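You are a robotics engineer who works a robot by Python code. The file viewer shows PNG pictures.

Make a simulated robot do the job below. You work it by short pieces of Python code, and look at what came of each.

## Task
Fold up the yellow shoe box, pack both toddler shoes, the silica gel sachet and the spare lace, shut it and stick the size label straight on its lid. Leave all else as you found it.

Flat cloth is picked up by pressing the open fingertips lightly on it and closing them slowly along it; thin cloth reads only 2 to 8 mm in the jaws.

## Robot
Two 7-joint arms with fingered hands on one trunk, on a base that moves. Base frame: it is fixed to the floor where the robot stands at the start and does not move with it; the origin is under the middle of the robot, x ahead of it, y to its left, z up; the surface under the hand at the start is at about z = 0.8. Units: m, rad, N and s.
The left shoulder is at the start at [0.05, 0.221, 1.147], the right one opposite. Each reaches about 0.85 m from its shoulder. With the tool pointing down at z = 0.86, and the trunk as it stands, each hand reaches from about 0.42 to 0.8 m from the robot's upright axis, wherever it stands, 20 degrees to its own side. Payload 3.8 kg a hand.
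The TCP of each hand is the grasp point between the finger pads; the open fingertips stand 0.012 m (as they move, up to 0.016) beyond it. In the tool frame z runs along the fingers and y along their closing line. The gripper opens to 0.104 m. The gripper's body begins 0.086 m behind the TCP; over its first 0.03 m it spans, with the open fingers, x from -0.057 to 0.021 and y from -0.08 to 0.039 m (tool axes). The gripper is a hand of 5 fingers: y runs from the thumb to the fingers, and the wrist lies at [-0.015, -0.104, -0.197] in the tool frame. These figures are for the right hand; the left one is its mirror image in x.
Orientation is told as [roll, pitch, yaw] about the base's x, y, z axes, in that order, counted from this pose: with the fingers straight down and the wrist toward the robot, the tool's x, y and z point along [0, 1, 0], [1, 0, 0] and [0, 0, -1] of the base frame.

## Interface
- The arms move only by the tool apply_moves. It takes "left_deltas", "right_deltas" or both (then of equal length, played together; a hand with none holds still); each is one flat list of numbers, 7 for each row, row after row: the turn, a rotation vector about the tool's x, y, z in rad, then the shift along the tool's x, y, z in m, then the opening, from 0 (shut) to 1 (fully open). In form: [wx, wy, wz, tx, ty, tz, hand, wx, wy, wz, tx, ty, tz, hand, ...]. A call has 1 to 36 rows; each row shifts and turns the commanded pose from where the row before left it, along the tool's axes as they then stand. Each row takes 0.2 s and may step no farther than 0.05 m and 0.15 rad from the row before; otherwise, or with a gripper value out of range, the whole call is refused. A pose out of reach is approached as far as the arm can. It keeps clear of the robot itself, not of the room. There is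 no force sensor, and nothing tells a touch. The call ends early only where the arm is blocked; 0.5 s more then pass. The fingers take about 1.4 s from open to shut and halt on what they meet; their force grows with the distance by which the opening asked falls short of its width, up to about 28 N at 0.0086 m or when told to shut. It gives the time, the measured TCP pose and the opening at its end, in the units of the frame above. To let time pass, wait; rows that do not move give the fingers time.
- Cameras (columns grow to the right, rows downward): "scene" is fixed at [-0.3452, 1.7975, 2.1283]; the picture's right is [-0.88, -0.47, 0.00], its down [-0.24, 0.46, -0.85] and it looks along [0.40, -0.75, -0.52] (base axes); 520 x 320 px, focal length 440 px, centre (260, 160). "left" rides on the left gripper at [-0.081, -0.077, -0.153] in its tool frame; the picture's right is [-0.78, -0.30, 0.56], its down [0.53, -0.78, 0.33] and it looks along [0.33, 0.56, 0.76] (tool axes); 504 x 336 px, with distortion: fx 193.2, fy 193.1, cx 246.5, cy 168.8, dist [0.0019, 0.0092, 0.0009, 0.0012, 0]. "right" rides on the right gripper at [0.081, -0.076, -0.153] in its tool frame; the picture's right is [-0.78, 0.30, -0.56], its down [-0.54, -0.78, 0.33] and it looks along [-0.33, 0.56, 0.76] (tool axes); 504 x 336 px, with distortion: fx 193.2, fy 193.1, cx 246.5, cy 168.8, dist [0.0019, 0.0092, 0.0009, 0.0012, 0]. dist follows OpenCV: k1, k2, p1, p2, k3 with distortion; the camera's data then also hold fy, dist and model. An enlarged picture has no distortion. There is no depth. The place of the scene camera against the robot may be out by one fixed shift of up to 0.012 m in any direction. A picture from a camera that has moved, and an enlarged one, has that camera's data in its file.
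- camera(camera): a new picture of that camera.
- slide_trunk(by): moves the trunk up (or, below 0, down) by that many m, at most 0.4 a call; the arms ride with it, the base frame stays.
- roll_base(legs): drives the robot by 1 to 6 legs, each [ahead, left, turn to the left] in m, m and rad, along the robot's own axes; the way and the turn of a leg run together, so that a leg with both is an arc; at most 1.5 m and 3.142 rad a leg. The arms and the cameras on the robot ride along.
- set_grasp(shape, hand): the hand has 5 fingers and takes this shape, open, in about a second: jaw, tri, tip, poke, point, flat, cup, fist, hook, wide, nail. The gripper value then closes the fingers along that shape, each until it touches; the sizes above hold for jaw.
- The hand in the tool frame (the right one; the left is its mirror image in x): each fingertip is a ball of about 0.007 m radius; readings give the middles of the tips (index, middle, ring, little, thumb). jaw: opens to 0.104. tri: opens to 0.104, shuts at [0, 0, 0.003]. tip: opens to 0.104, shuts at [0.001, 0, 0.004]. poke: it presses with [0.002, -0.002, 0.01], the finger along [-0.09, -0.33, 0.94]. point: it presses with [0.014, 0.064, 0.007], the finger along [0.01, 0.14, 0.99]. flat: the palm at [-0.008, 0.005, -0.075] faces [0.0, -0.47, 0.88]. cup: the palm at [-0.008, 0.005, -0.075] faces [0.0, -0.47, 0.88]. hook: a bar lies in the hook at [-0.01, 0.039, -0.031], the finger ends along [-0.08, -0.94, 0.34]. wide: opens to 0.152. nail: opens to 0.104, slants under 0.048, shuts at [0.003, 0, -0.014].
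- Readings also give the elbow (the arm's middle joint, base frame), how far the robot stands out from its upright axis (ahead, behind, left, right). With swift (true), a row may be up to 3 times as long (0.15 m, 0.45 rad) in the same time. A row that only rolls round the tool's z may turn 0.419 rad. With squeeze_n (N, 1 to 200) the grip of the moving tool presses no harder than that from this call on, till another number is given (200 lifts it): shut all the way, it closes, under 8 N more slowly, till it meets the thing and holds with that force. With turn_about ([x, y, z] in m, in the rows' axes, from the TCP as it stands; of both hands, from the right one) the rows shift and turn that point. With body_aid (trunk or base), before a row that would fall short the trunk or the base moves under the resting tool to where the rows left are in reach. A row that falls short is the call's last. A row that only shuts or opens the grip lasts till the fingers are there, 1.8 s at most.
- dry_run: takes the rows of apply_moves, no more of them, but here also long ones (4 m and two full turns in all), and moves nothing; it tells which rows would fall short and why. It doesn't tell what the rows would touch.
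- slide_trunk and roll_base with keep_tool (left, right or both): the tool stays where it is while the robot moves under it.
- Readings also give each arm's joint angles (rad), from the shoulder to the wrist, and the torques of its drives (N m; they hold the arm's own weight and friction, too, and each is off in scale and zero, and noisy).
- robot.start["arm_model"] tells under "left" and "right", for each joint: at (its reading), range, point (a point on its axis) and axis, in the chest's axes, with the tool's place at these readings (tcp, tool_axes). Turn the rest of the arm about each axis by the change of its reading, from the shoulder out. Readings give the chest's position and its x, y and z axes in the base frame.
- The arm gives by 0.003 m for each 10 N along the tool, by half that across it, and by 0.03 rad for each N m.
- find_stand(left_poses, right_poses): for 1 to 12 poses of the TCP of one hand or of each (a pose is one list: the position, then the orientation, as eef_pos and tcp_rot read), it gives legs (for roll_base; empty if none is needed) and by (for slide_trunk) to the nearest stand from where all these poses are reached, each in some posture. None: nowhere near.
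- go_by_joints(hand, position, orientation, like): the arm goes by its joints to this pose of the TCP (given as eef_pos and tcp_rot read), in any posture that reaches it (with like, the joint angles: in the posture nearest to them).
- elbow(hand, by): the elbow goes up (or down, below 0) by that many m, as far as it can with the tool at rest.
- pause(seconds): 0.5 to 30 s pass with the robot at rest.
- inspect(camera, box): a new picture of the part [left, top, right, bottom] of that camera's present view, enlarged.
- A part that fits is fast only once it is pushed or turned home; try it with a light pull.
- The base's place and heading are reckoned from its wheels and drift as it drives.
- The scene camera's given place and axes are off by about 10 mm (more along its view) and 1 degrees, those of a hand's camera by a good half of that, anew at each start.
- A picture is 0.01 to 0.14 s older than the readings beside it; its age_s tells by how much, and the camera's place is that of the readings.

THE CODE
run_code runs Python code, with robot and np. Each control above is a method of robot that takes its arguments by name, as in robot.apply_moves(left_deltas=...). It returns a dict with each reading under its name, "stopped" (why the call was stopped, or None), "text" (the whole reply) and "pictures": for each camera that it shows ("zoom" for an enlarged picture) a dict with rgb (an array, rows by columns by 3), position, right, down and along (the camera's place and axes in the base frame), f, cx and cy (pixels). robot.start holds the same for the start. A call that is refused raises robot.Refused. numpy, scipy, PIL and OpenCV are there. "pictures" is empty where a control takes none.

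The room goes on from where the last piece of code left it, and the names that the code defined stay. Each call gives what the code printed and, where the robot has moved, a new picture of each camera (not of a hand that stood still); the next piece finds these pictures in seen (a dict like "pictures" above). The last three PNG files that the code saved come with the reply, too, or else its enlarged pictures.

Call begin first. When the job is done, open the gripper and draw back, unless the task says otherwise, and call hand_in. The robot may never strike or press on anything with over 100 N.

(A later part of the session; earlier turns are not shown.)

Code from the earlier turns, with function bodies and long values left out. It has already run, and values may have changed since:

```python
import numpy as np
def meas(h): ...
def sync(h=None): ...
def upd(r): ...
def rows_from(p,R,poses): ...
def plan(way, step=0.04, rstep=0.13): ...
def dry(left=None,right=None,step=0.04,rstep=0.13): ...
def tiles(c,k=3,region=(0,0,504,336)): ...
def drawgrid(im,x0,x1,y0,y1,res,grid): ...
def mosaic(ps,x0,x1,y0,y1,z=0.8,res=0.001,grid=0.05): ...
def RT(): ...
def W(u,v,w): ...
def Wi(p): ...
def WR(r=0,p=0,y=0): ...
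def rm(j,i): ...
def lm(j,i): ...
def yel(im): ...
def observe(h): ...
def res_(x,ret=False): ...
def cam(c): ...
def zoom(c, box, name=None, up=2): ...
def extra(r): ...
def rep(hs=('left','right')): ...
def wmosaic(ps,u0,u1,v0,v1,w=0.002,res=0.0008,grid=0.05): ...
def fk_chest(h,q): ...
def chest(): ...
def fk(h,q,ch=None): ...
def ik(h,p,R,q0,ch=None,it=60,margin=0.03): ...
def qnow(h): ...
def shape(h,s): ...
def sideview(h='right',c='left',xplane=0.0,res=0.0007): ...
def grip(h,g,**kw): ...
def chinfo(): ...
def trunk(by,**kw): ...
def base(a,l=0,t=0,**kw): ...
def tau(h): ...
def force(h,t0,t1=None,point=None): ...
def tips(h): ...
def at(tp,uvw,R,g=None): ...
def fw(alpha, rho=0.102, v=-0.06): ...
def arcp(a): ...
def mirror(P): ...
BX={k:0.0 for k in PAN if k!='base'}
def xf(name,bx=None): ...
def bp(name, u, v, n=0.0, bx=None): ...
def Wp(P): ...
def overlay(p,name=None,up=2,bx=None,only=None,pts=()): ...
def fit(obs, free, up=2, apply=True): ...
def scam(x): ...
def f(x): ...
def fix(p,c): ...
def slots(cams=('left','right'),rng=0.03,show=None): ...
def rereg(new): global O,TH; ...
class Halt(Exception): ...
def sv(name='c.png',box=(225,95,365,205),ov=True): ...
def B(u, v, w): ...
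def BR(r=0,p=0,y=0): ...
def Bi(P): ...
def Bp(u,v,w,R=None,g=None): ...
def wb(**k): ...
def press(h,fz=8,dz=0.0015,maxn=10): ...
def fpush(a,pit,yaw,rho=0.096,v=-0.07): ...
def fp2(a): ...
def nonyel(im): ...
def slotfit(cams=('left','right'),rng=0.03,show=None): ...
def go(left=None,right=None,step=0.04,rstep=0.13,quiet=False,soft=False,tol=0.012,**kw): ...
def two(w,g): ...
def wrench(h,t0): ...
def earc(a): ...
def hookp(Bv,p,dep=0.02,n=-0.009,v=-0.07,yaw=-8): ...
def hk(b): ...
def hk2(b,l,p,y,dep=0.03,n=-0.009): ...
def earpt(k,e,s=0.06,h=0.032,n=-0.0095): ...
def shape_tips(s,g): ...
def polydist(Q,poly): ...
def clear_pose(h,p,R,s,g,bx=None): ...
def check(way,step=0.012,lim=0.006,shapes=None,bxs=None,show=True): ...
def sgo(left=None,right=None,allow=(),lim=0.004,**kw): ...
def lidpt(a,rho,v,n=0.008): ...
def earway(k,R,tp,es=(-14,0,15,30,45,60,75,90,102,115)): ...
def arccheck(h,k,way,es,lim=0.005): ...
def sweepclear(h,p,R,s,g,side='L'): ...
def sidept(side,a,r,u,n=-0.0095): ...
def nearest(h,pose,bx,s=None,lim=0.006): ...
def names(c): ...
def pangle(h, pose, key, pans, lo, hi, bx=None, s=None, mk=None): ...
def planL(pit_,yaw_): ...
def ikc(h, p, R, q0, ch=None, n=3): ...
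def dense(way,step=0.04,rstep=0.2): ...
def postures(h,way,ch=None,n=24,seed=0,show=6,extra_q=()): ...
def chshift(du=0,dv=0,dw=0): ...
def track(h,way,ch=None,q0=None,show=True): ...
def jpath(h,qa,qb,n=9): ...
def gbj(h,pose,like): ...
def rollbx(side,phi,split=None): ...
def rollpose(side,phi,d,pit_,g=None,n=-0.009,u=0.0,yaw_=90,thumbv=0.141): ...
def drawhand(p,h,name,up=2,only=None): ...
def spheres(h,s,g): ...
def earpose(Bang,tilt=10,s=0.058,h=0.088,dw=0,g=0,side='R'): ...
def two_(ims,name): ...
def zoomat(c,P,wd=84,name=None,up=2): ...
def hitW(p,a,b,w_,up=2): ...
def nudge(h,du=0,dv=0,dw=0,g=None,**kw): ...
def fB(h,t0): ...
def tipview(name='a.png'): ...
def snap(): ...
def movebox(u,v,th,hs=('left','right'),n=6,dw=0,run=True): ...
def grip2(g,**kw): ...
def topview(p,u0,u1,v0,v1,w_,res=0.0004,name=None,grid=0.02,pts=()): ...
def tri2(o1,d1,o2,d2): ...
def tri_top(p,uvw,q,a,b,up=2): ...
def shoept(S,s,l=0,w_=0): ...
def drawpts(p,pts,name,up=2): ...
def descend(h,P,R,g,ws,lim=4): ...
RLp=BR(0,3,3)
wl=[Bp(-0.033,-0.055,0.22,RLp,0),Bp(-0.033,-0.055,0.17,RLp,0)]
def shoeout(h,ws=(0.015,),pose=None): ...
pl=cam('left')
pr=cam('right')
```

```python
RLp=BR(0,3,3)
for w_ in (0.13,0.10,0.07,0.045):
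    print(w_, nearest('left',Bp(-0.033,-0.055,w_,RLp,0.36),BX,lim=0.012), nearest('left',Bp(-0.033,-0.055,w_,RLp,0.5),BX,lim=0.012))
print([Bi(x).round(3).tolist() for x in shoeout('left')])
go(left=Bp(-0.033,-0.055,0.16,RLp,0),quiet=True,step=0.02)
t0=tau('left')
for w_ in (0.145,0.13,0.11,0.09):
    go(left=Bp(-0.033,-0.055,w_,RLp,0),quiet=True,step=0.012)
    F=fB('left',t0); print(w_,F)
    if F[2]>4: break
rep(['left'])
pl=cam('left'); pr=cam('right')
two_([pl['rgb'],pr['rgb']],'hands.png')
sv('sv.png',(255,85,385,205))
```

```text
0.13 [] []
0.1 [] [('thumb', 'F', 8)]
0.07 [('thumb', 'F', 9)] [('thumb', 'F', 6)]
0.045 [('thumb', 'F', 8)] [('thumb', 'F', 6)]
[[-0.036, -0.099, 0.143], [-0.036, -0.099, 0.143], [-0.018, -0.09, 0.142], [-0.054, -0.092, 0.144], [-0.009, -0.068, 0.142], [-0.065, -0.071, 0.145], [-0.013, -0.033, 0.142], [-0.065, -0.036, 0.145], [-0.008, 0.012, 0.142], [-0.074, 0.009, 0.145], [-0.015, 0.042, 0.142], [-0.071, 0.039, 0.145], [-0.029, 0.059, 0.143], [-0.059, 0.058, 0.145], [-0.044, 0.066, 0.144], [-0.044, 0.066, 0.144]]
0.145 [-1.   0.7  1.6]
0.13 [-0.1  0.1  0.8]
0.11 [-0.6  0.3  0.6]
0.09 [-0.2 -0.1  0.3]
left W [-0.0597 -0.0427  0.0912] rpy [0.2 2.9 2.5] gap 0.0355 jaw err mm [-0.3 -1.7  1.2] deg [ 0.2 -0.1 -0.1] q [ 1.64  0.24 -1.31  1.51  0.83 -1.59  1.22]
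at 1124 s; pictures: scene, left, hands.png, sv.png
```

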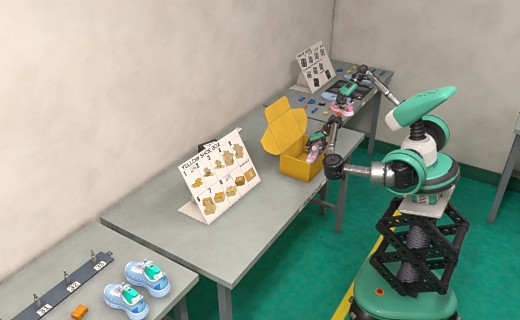

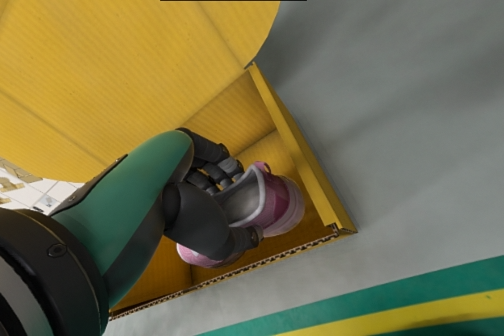

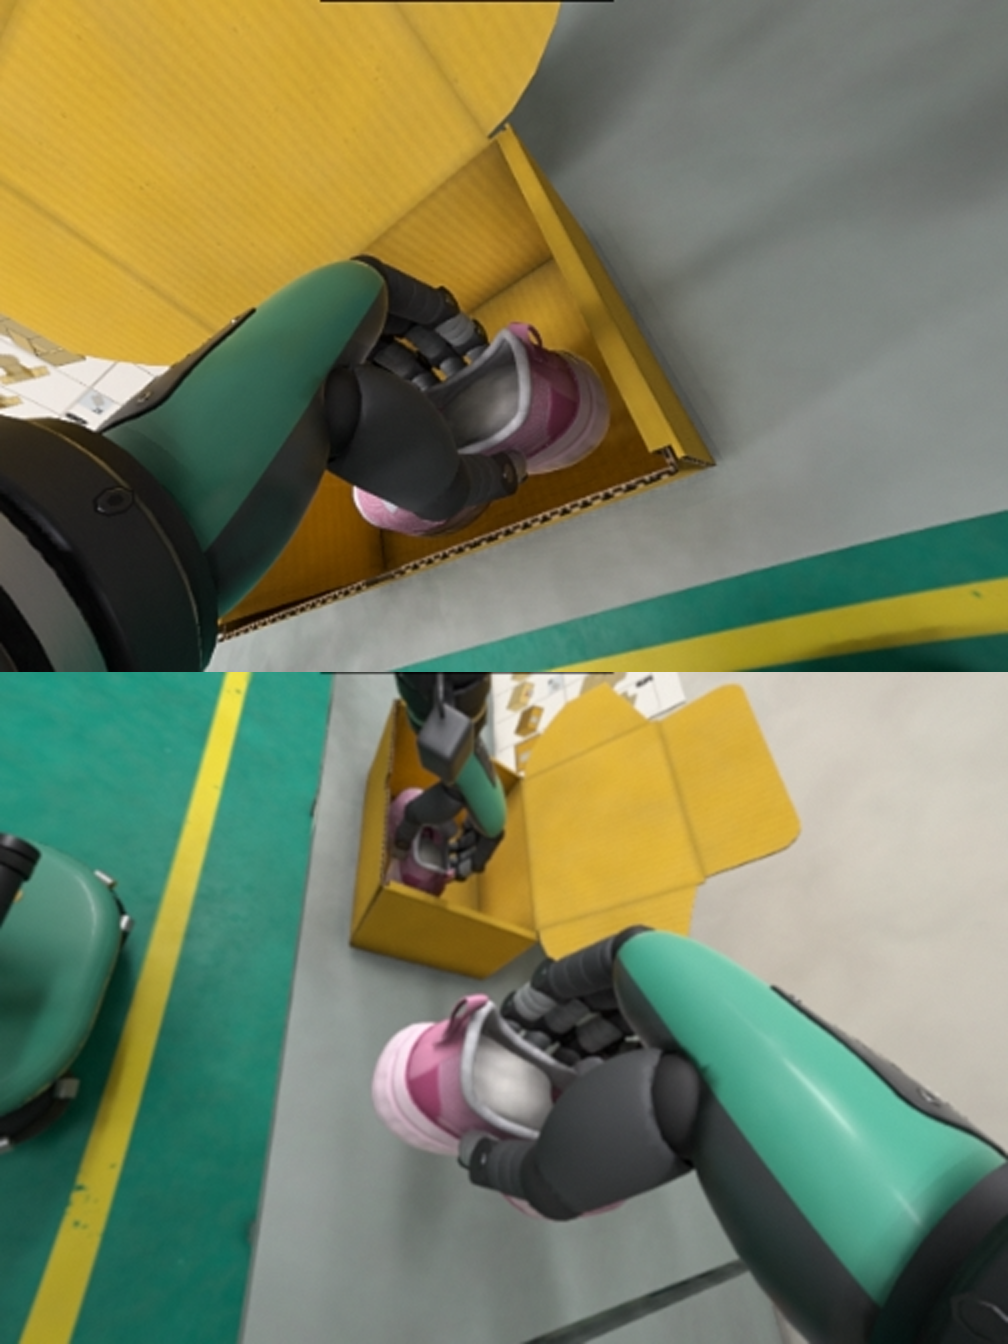

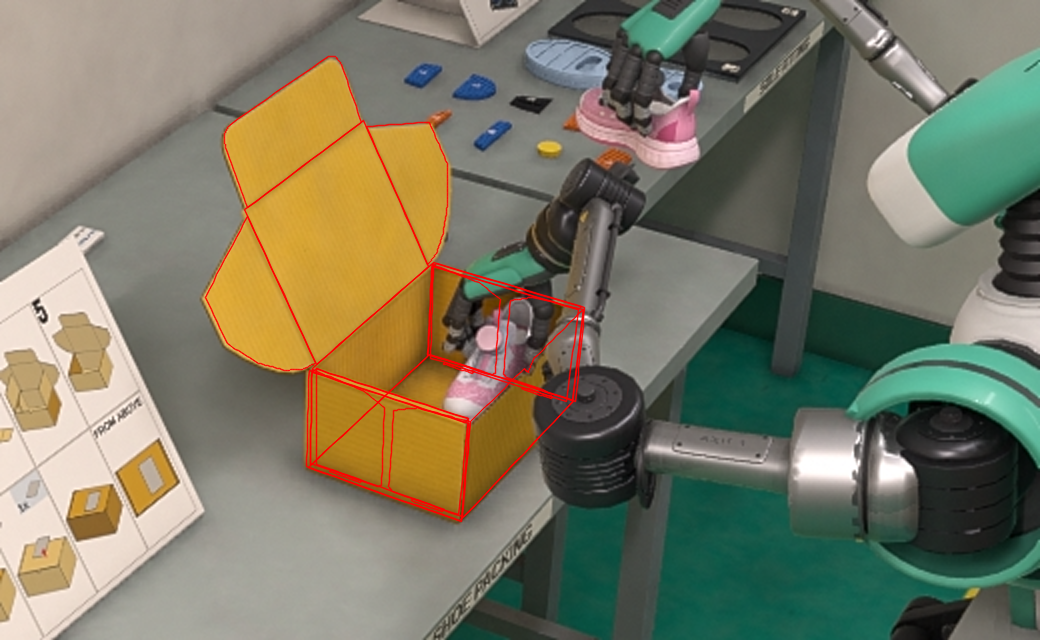

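```python
t0=tau('left')
for w_ in (0.075,0.06,0.052,0.048,0.046,0.044,0.042):
    go(left=Bp(-0.033,-0.053,w_,RLp,0),quiet=True,step=0.012)
    F=fB('left',t0); print(w_,F, Bi(Wi(meas('left')[0])).round(4))
    if F[2]>3: break
rep(['left'])
pl=cam('left'); pr=cam('right')
two_([pl['rgb'],pr['rgb']],'hands.png')
sv('sv.png',(255,85,385,205))
```

```text
0.075 [0.  0.5 0.3] [-0.0323 -0.0538  0.076 ]
0.06 [ 0.7  0.5 -0.2] [-0.0336 -0.053   0.0611]
0.052 [-0.1  0.6  0.4] [-0.0337 -0.0541  0.0525]
0.048 [0.4 0.4 0.2] [-0.0331 -0.0536  0.0481]
0.046 [-0.2  1.7  3.4] [-0.0333 -0.054   0.0476]
left W [-0.0597 -0.04    0.0476] rpy [0.2 2.8 2.5] gap 0.0355 jaw err mm [-0.3 -1.   1.6] deg [ 0.2 -0.2 -0.1] q [ 1.57  0.25 -1.35  1.52  0.76 -1.53  1.25]
at 1127 s; pictures: scene, left, hands.png, sv.png
```

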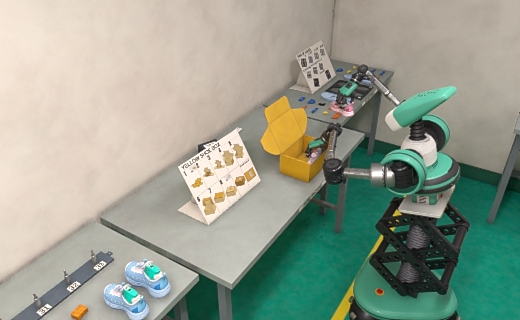

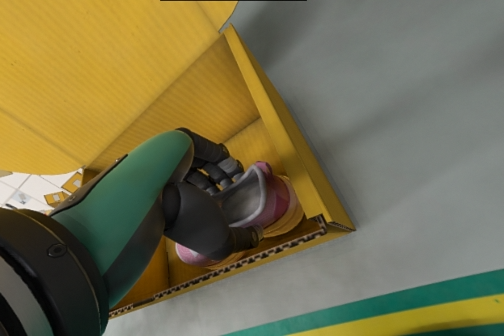

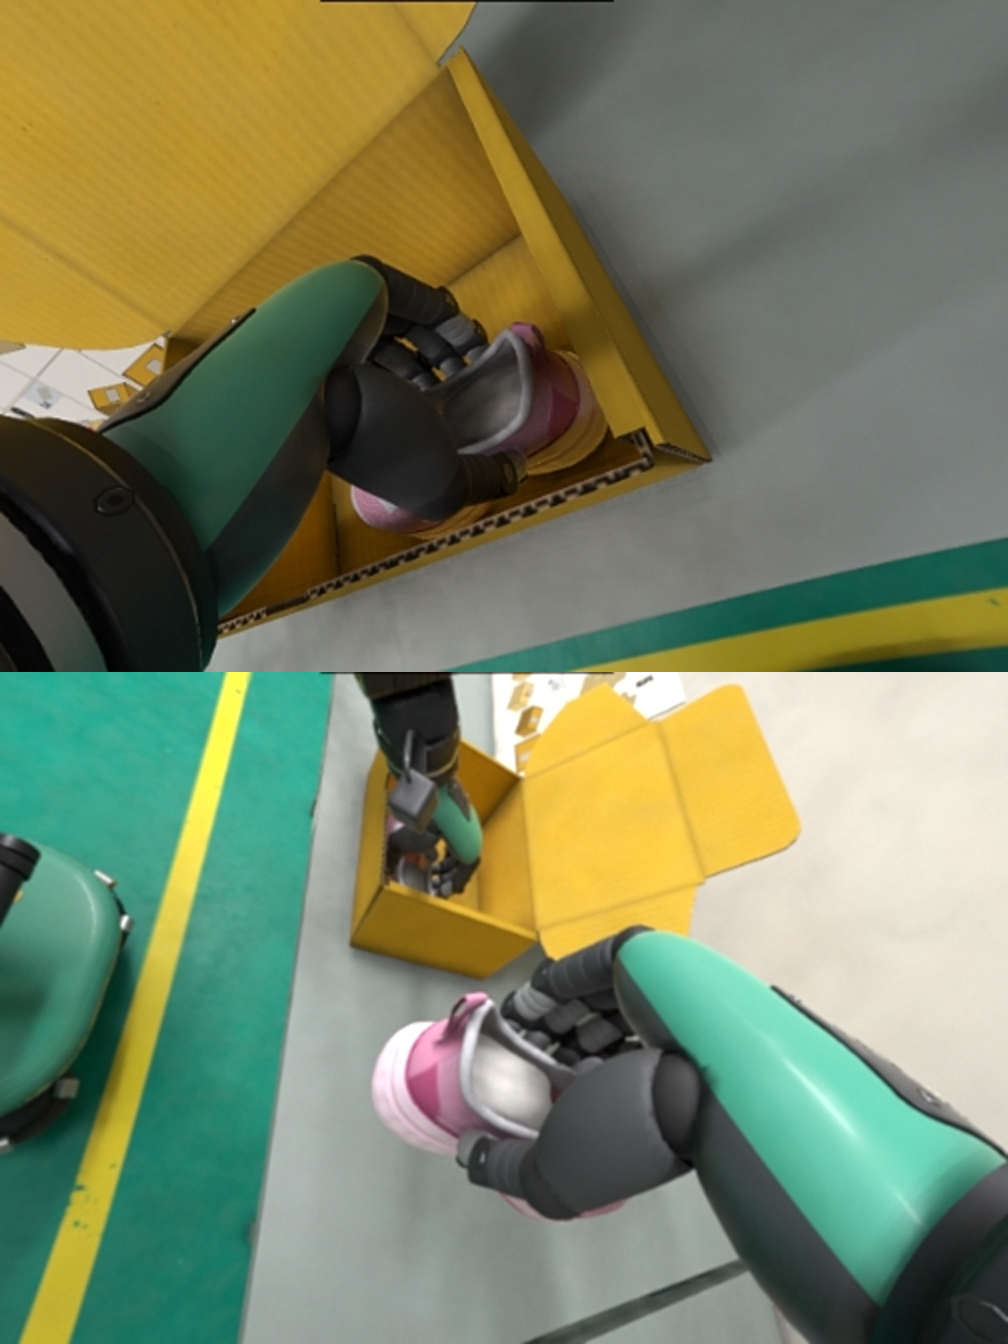

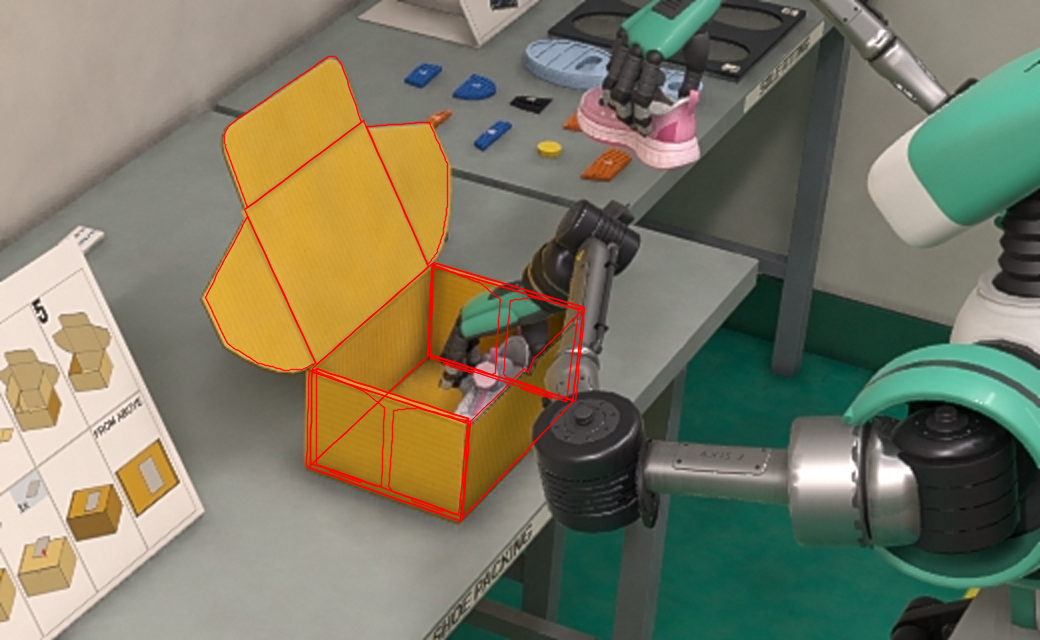

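```python
nudge('left',0,0,0.001)
grip('left',0.45); grip('left',0.56); rep(['left'])
t0=tau('left')
for w_ in (0.06,0.08,0.10,0.125,0.16):
    go(left=Bp(-0.033,-0.053,w_,RLp,0.56),quiet=True,step=0.012)
    F=fB('left',t0); print(w_,F)
    if F[2]<-3: break
rep(['left'])
pl=cam('left'); pr=cam('right')
two_([pl['rgb'],pr['rgb']],'hands.png')
sv('sv.png',(255,85,385,205))
```

```text
left W [-0.0592 -0.0391  0.0477] rpy [0.2 2.9 2.5] gap 0.0599 jaw err mm [ 0.3 -0.1  0.7] deg [ 0.2 -0.1 -0.1] q [ 1.57  0.25 -1.35  1.52  0.76 -1.53  1.24]
0.06 [ 0.1 -0.   0.6]
0.08 [ 0.1 -0.3 -0.1]
0.1 [-0.2 -0.4 -0.1]
0.125 [-0.5  0.1  0.5]
0.16 [-0.7  0.   0.7]
left W [-0.0592 -0.0396  0.1602] rpy [0.2 2.9 2.3] gap 0.0599 jaw err mm [ 0.2 -0.6  0.2] deg [ 0.2 -0.1 -0.3] q [ 1.75  0.21 -1.24  1.48  0.91 -1.68  1.17]
at 1134 s; pictures: scene, left, hands.png, sv.png
```

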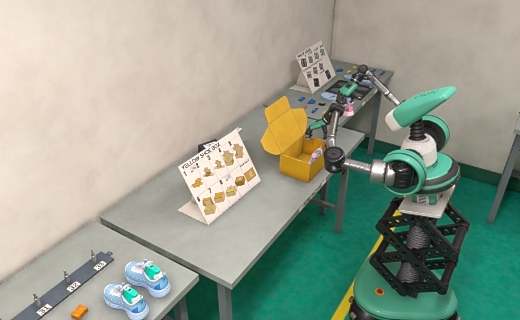

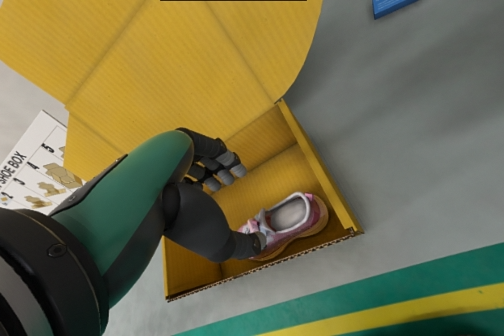

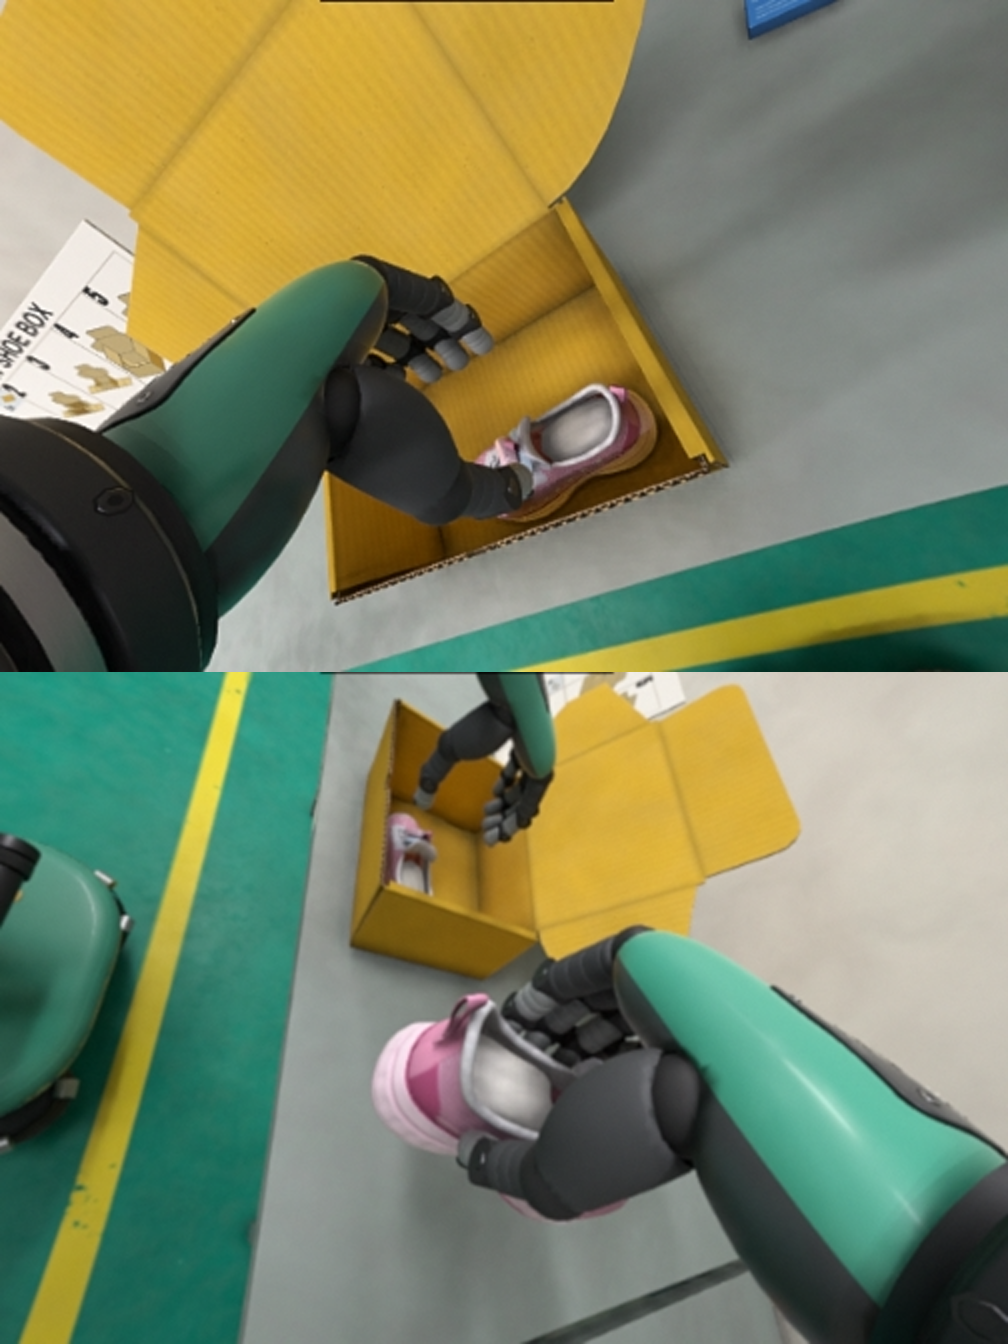

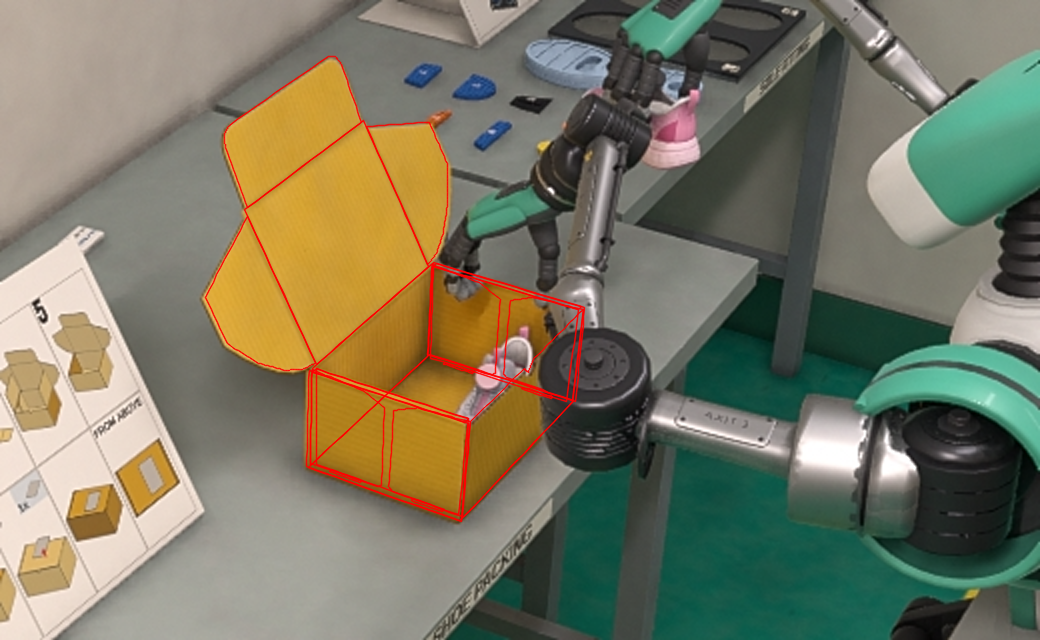

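```python
sgo(left=[Bp(-0.04,-0.03,0.21,RLp,0.56),Bp(-0.09,0.15,0.24,BR(0,0,-25),0.56),Bp(-0.10,0.31,0.24,BR(0,0,-60),0.56)])
RRp=BR(0,-5,3)
for w_ in (0.2,0.17,0.13,0.10,0.07,0.045):
    print(w_, nearest('right',Bp(0.031,0.055,w_,RRp,0.36),BX,lim=0.015), nearest('right',Bp(0.031,0.055,w_,RRp,0.56),BX,lim=0.015))
way=[Bp(-0.06,-0.15,0.25,BR(0,0,35),0),Bp(-0.01,0.02,0.23,BR(0,-3,10),0),Bp(0.031,0.055,0.20,RRp,0)]
print(track('right',way+[Bp(0.031,0.055,0.045,RRp,0)]))
check(dict(right=way))
pl=cam('left'); two_([pl['rgb'],pl['rgb']],'hands.png')
```

```text
check(35): clear
left W [-0.1245  0.3243  0.2405] rpy [ -0.1  -0.2 -60.6] gap 0.0599 jaw err mm [-0.5 -0.1  0.5] deg [-0.2 -0.  -0.3] q [ 1.52  1.13 -0.7   1.55  1.83 -1.66 -0.58]
0.2 [] []
0.17 [] []
0.13 [] [('idx', 'B', 15), ('mid', 'B', 14), ('idx', 'lid', 14), ('mid', 'lid', 14)]
0.1 [('ring', 'B', 15), ('mid', 'B', 12), ('ring', 'lid', 14), ('mid', 'lid', 12)] [('ring', 'B', 7), ('idx', 'B', 9), ('mid', 'B', 7), ('lit', 'B', 8), ('ring', 'lid', 7), ('idx', 'lid', 9), ('mid', 'lid', 7), ('lit', 'lid', 8)]
0.07 [('ring', 'B', 5), ('idx', 'B', 8), ('mid', 'B', 5), ('lit', 'B', 13), ('ring', 'lid', 6), ('idx', 'lid', 9), ('mid', 'lid', 6), ('lit', 'lid', 13)] [('ring', 'B', 1), ('idx', 'B', 4), ('mid', 'B', 0), ('lit', 'B', 8), ('ring', 'lid', 1), ('idx', 'lid', 4), ('mid', 'lid', 1), ('lit', 'lid', 8)]
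0.045 [('ring', 'B', 5), ('idx', 'B', 8), ('mid', 'B', 4), ('lit', 'B', 11)] [('ring', 'B', 1), ('idx', 'B', 4), ('mid', 'B', 0), ('lit', 'B', 7), ('ring', 'lid', 13), ('mid', 'lid', 14), ('lit', 'lid', 13)]
err 0.000 margins [1.08 0.51 1.09 0.79 1.5  0.44 1.84] at [ 6  7 11  0  0  0 11] of 12 end [ 1.65  0.15 -1.48  1.27  0.75 -1.26  1.16]
[[ 1.65717389  0.75102915 -0.85764643  1.71985824  1.36273264 -1.56906345
   0.24925297]
 [ 1.70908131  0.67983851 -0.94741071  1.70719763  1.28554462 -1.54145895
   0.39675735]
 [ 1.75838906  0.59594141 -1.0310627   1.67431929  1.2102704  -1.52591308
   0.53959917]
 [ 1.80481772  0.50057435 -1.10837421  1.61987659  1.1415122  -1.51897986
   0.67497993]
 [ 1.84798009  0.39426251 -1.17870563  1.54222727  1.08227928 -1.51735046
   0.80025822]
 [ 1.88752356  0.27672652 -1.24142139  1.43886015  1.03407258 -1.51781053
   0.91270856]
 [ 1.89196209  0.19633959 -1.29392911  1.32945176  0.98604944 -1.47722531
   0.96380454]
 [ 1.89123224  0.10375055 -1.33698282  1.19762217  0.94000923 -1.43701542
   1.00687959]
 [ 1.83327114  0.12628068 -1.37758901  1.24281247  0.90064655 -1.39429806
   1.05370489]
 [ 1.77423     0.1405474  -1.41462697  1.26949187  0.85401967 -1.34991566
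   1.09458356]
 [ 1.71353741  0.14708695 -1.44771831  1.27833419  0.80170937 -1.30381743
   1.12983754]
 [ 1.65094438  0.14620244 -1.47642422  1.26959392  0.74523454 -1.25551419
   1.15972132]]
check(36): clear
at 1137 s; pictures: scene, left, hands.png
```

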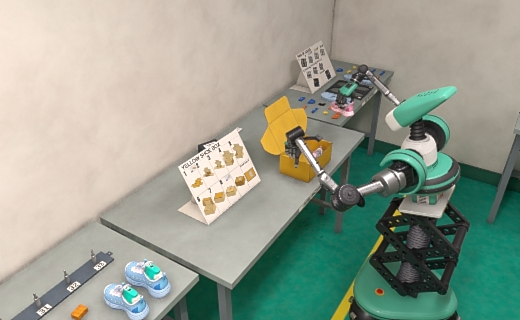

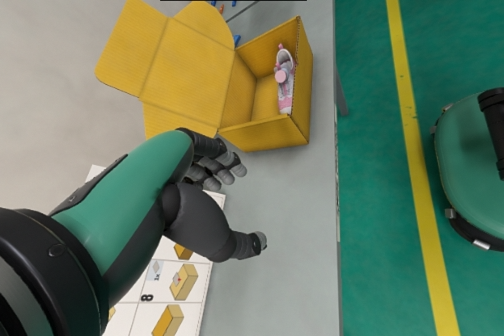

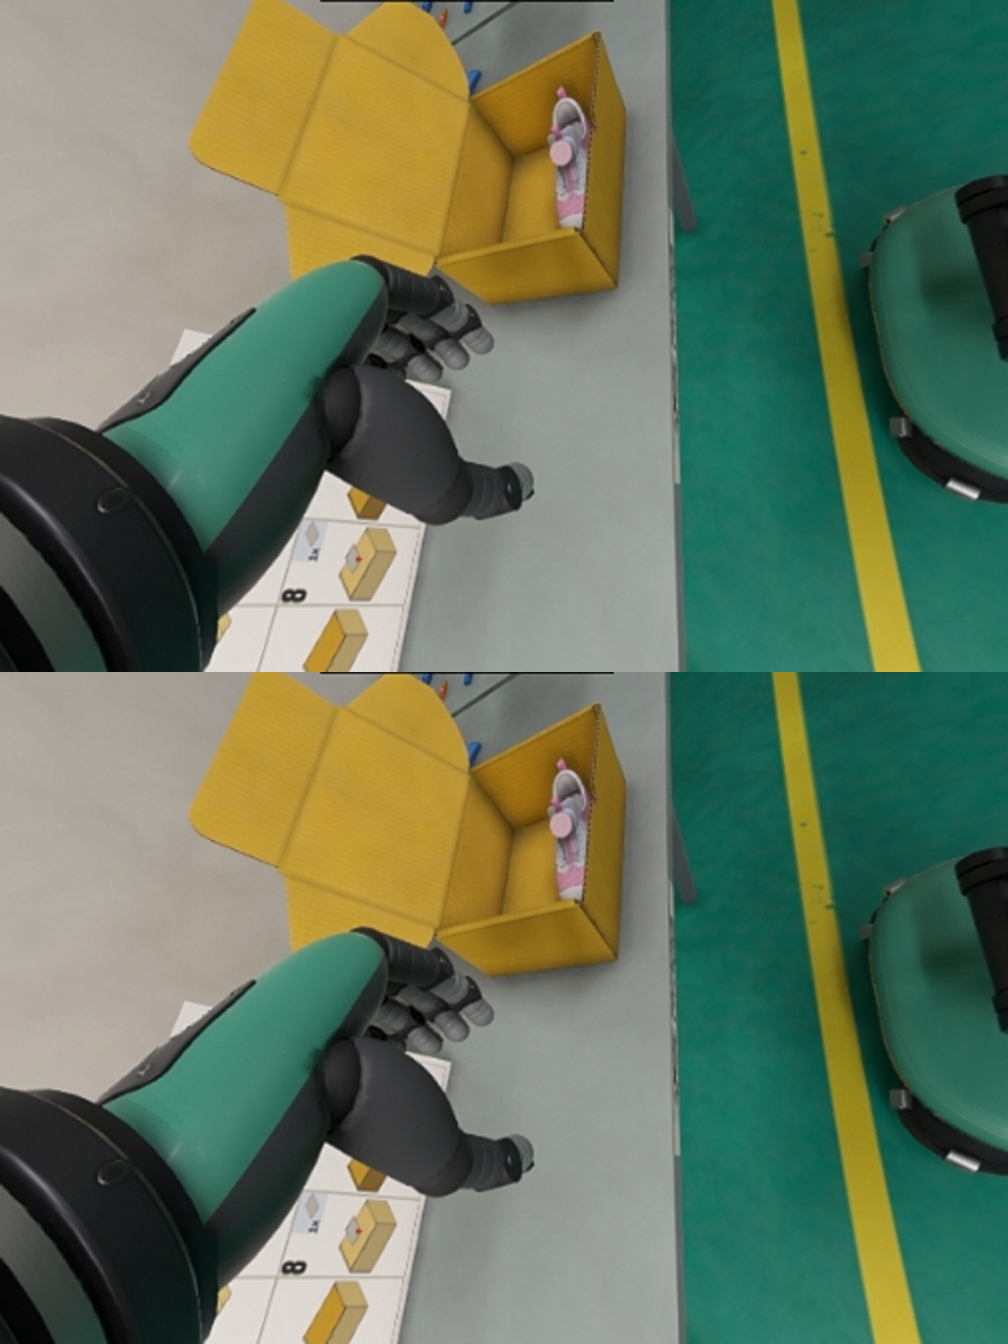

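```python
sgo(right=way,step=0.025,rstep=0.09)
go(right=Bp(0.031,0.055,0.17,RRp,0),step=0.015)
print([Bi(x).round(3).tolist() for x in shoeout('right')])
pl=cam('left'); pr=cam('right')
two_([pl['rgb'],pr['rgb']],'hands.png')
drawpts(pr,shoeout('right')+[B(u,v,0.003) for u in(-0.085,0.085) for v in(-0.121,0.121)],'pr.png')
sv('sv.png',(255,85,385,205))
```

```text
check(36): clear
right W [0.0045 0.0679 0.1988] rpy [-0.1 -5.2  3.1] gap 0.0351 jaw err mm [-0.8 -0.7 -1.2] deg [-0.1 -0.2  0.4] q [ 1.76  0.07 -1.14  1.22  0.75 -1.53  0.93]
right W [0.0052 0.0689 0.1678] rpy [-0.1 -5.2  2.5] gap 0.0353 jaw err mm [-0.1  0.4 -2.2] deg [-0.  -0.2 -0.1] q [ 1.71  0.09 -1.18  1.25  0.73 -1.5   0.97]
[[0.028, 0.098, 0.141], [0.028, 0.098, 0.141], [0.047, 0.091, 0.142], [0.011, 0.089, 0.139], [0.058, 0.07, 0.143], [0.002, 0.067, 0.138], [0.057, 0.035, 0.143], [0.006, 0.032, 0.138], [0.067, -0.01, 0.144], [0.001, -0.013, 0.138], [0.063, -0.04, 0.143], [0.007, -0.043, 0.138], [0.051, -0.059, 0.142], [0.021, -0.06, 0.139], [0.036, -0.067, 0.141], [0.036, -0.067, 0.141]]
at 1142 s; pictures: scene, right, hands.png, pr.png, sv.png
```

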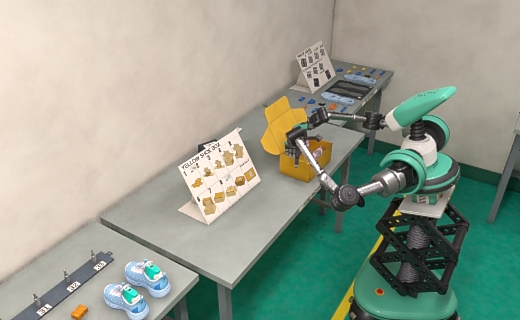

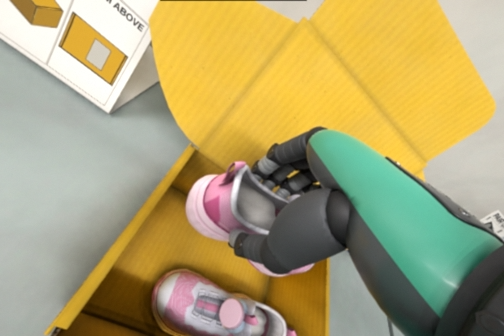

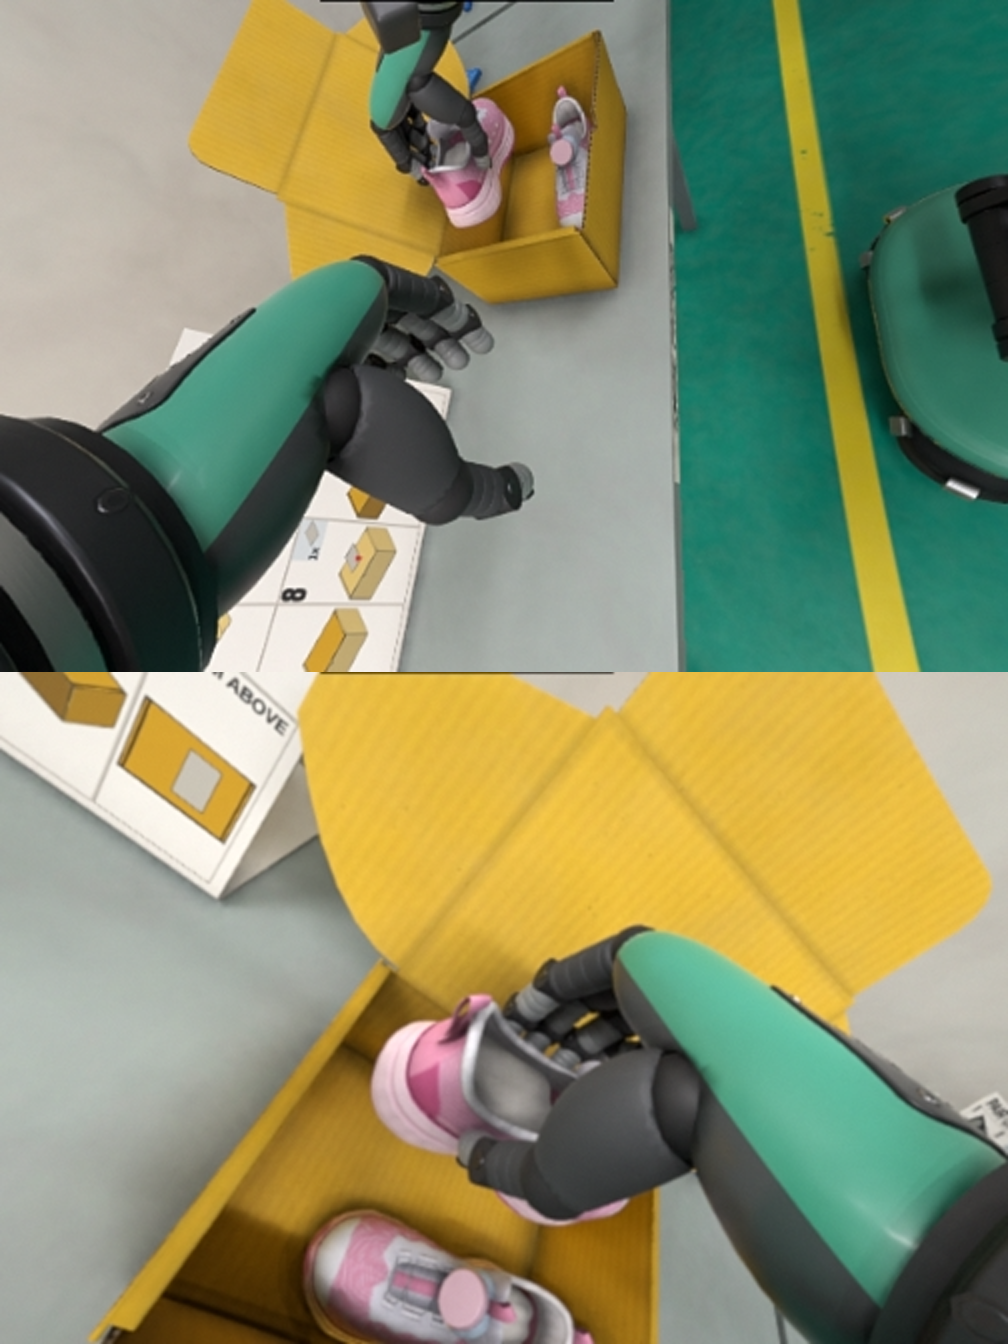

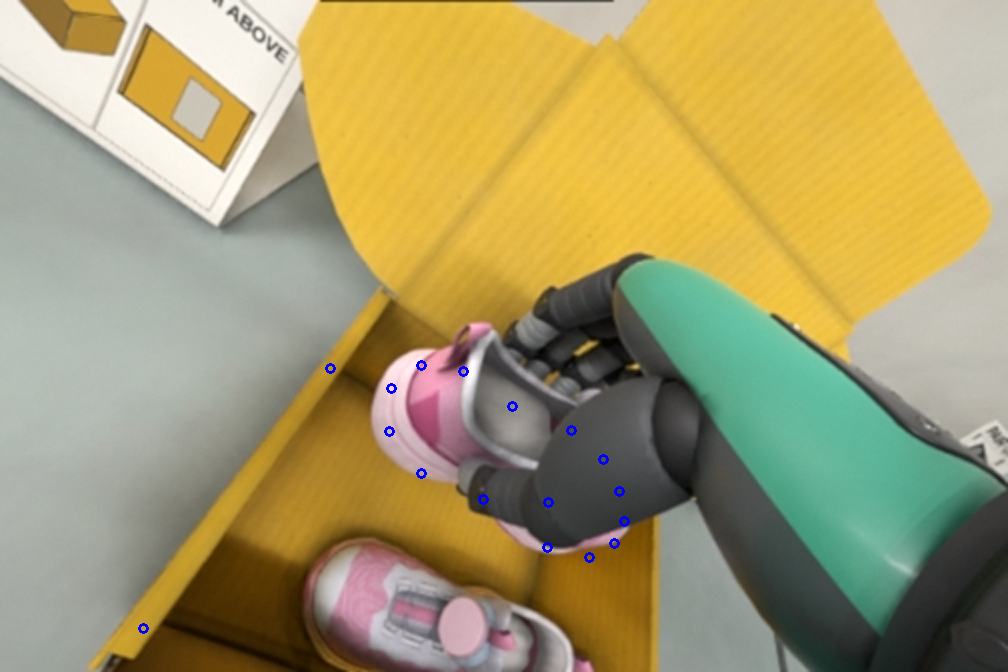

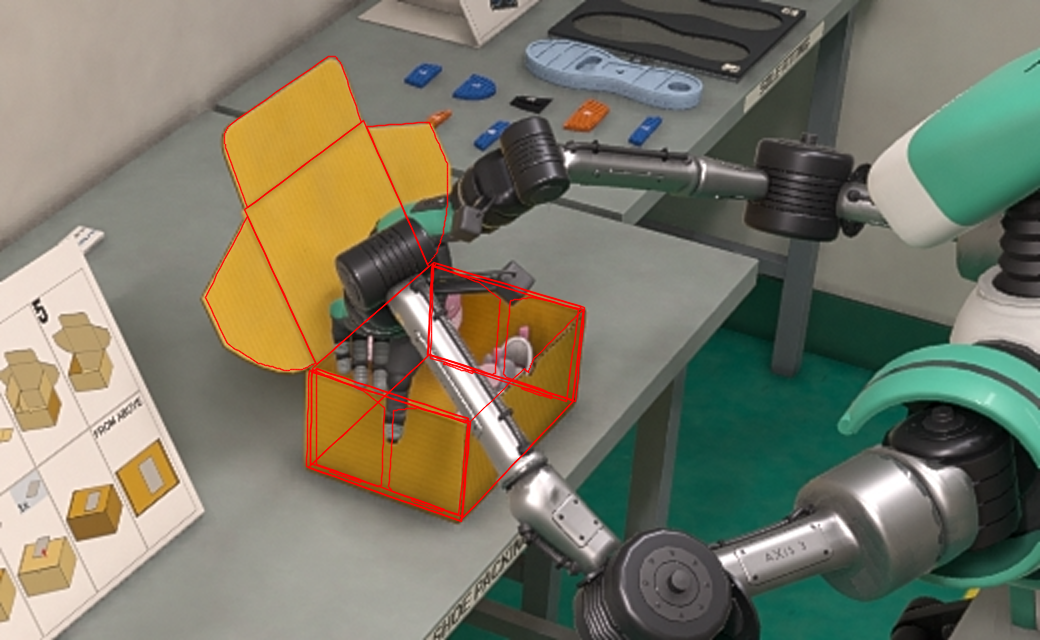

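```python
t0=tau('right')
for w_ in (0.15,0.13,0.11,0.09,0.075):
    go(right=Bp(0.031,0.053,w_,RRp,0),quiet=True,step=0.012)
    F=fB('right',t0); print(w_,F, Bi(Wi(meas('right')[0])).round(4))
    if F[2]>3: break
pl=cam('left'); pr=cam('right')
two_([pl['rgb'],pr['rgb']],'hands.png')
zoomat('left',B(0,0,0.07),140,'zl.png')
```

```text
0.15 [ 0.7  0.4 -1. ] [0.0305 0.0527 0.149 ]
0.13 [-0.2 -0.1 -0.2] [0.0305 0.0519 0.1295]
0.11 [-0.2 -0.  -0.6] [0.03   0.052  0.1089]
0.09 [ 0.3 -0.4 -0.7] [0.0312 0.0526 0.0885]
0.075 [ 0.6 -0.3 -0.4] [0.0312 0.0539 0.0733]
at 1146 s; pictures: scene, right, hands.png, zl.png
```

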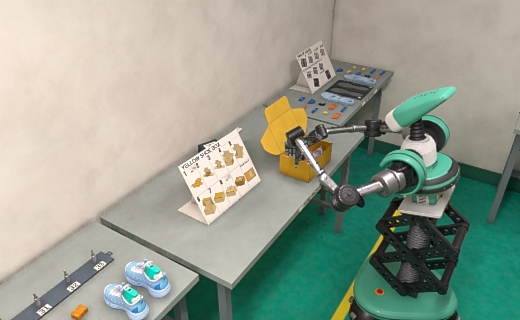

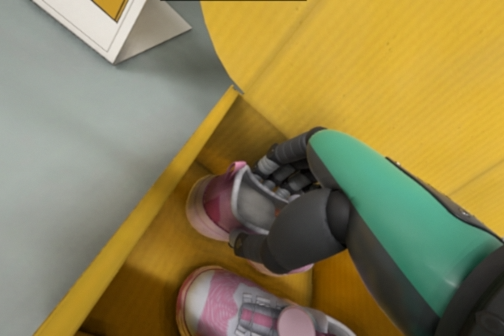

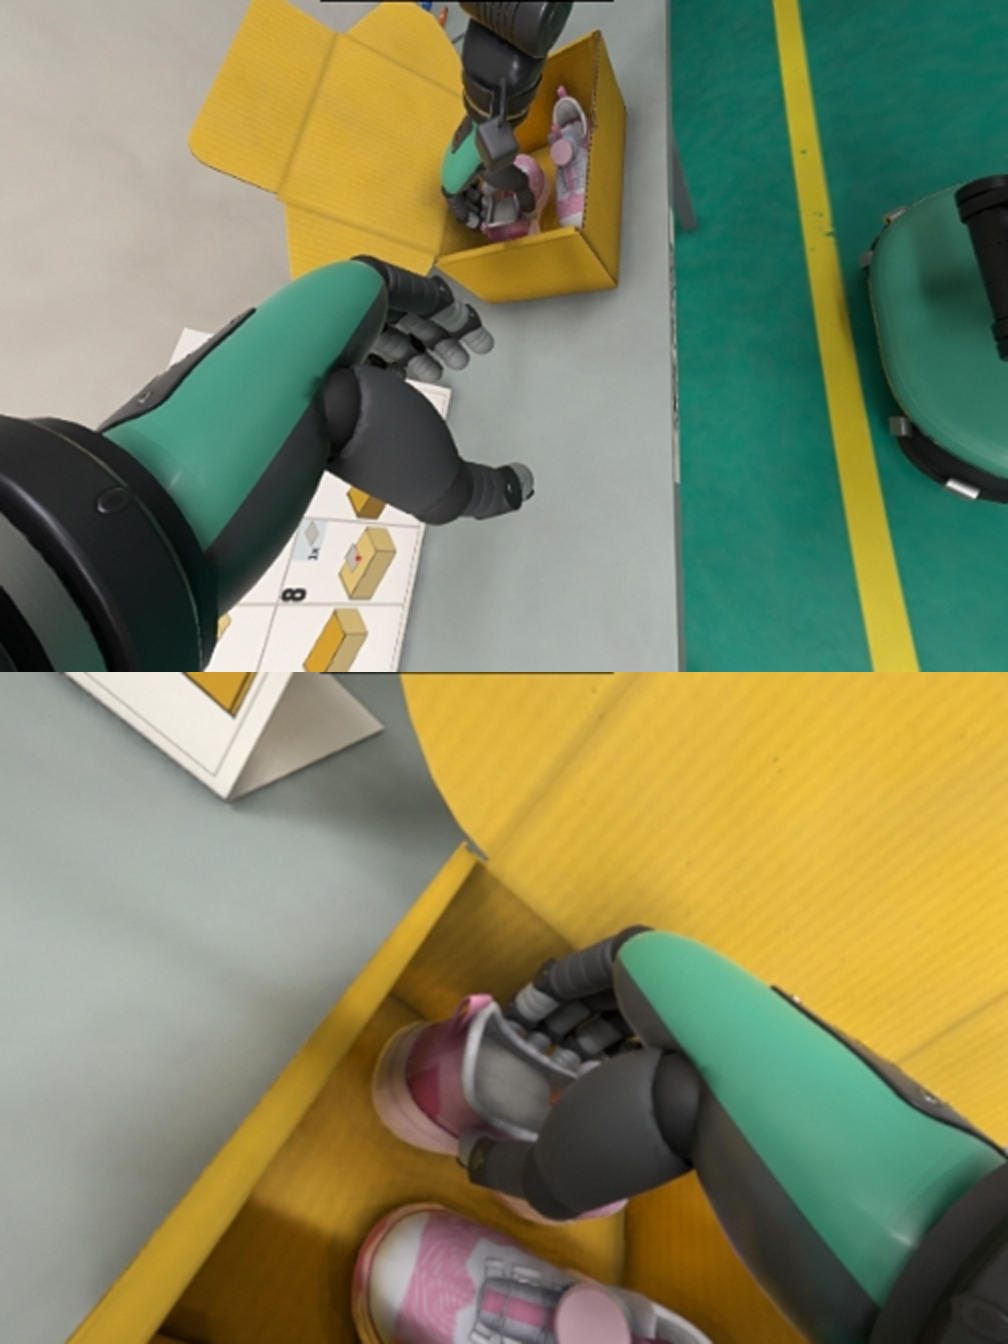

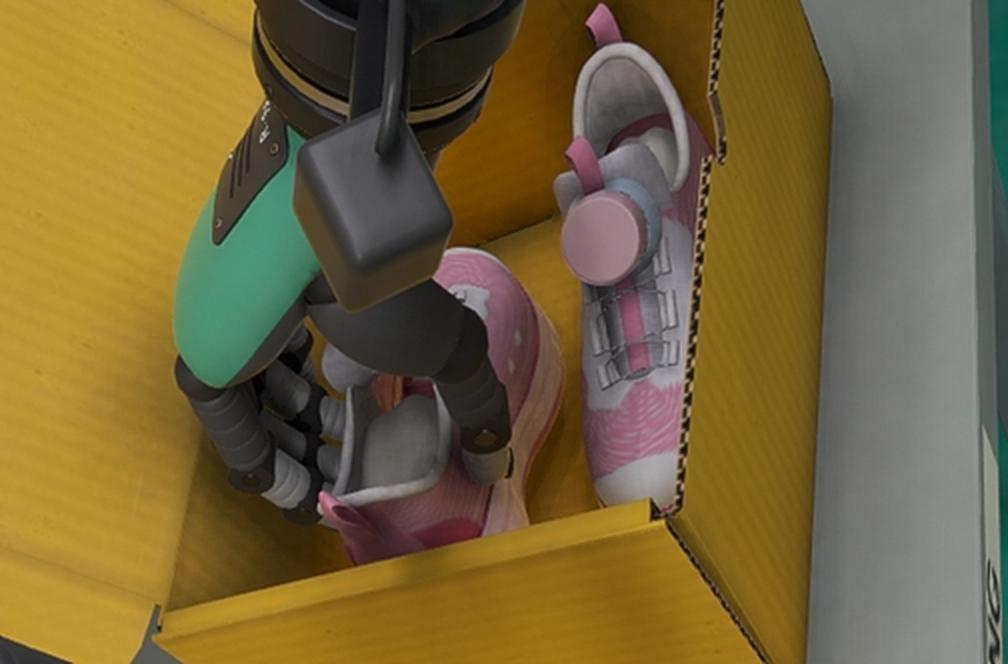

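```python
t0=tau('right')
for w_ in (0.062,0.055,0.051,0.049,0.047,0.045):
    go(right=Bp(0.030,0.053,w_,BR(0,-4,3),0),quiet=True,step=0.012)
    F=fB('right',t0); print(w_,F, Bi(Wi(meas('right')[0])).round(4))
    if F[2]>2.5: break
rep(['right'])
pl=cam('left'); pr=cam('right')
two_([pl['rgb'],pr['rgb']],'hands.png')
zoomat('left',B(0,0,0.07),140,'zl.png')
```

```text
0.062 [ 0.5  0.1 -0.8] [0.0289 0.0529 0.0608]
0.055 [ 0.2  0.1 -1.1] [0.0296 0.0517 0.0529]
0.051 [0.4 0.9 2.1] [0.029  0.0514 0.0516]
0.049 [-0.5  1.2  4.8] [0.0284 0.0534 0.0498]
right W [0.0026 0.067  0.0498] rpy [-0.1 -4.1  2.6] gap 0.0352 jaw err mm [-1.6  0.4  0.8] deg [-0.1 -0.1 -0. ] q [ 1.53  0.13 -1.29  1.28  0.62 -1.35  1.06]
at 1149 s; pictures: scene, right, hands.png, zl.png
```

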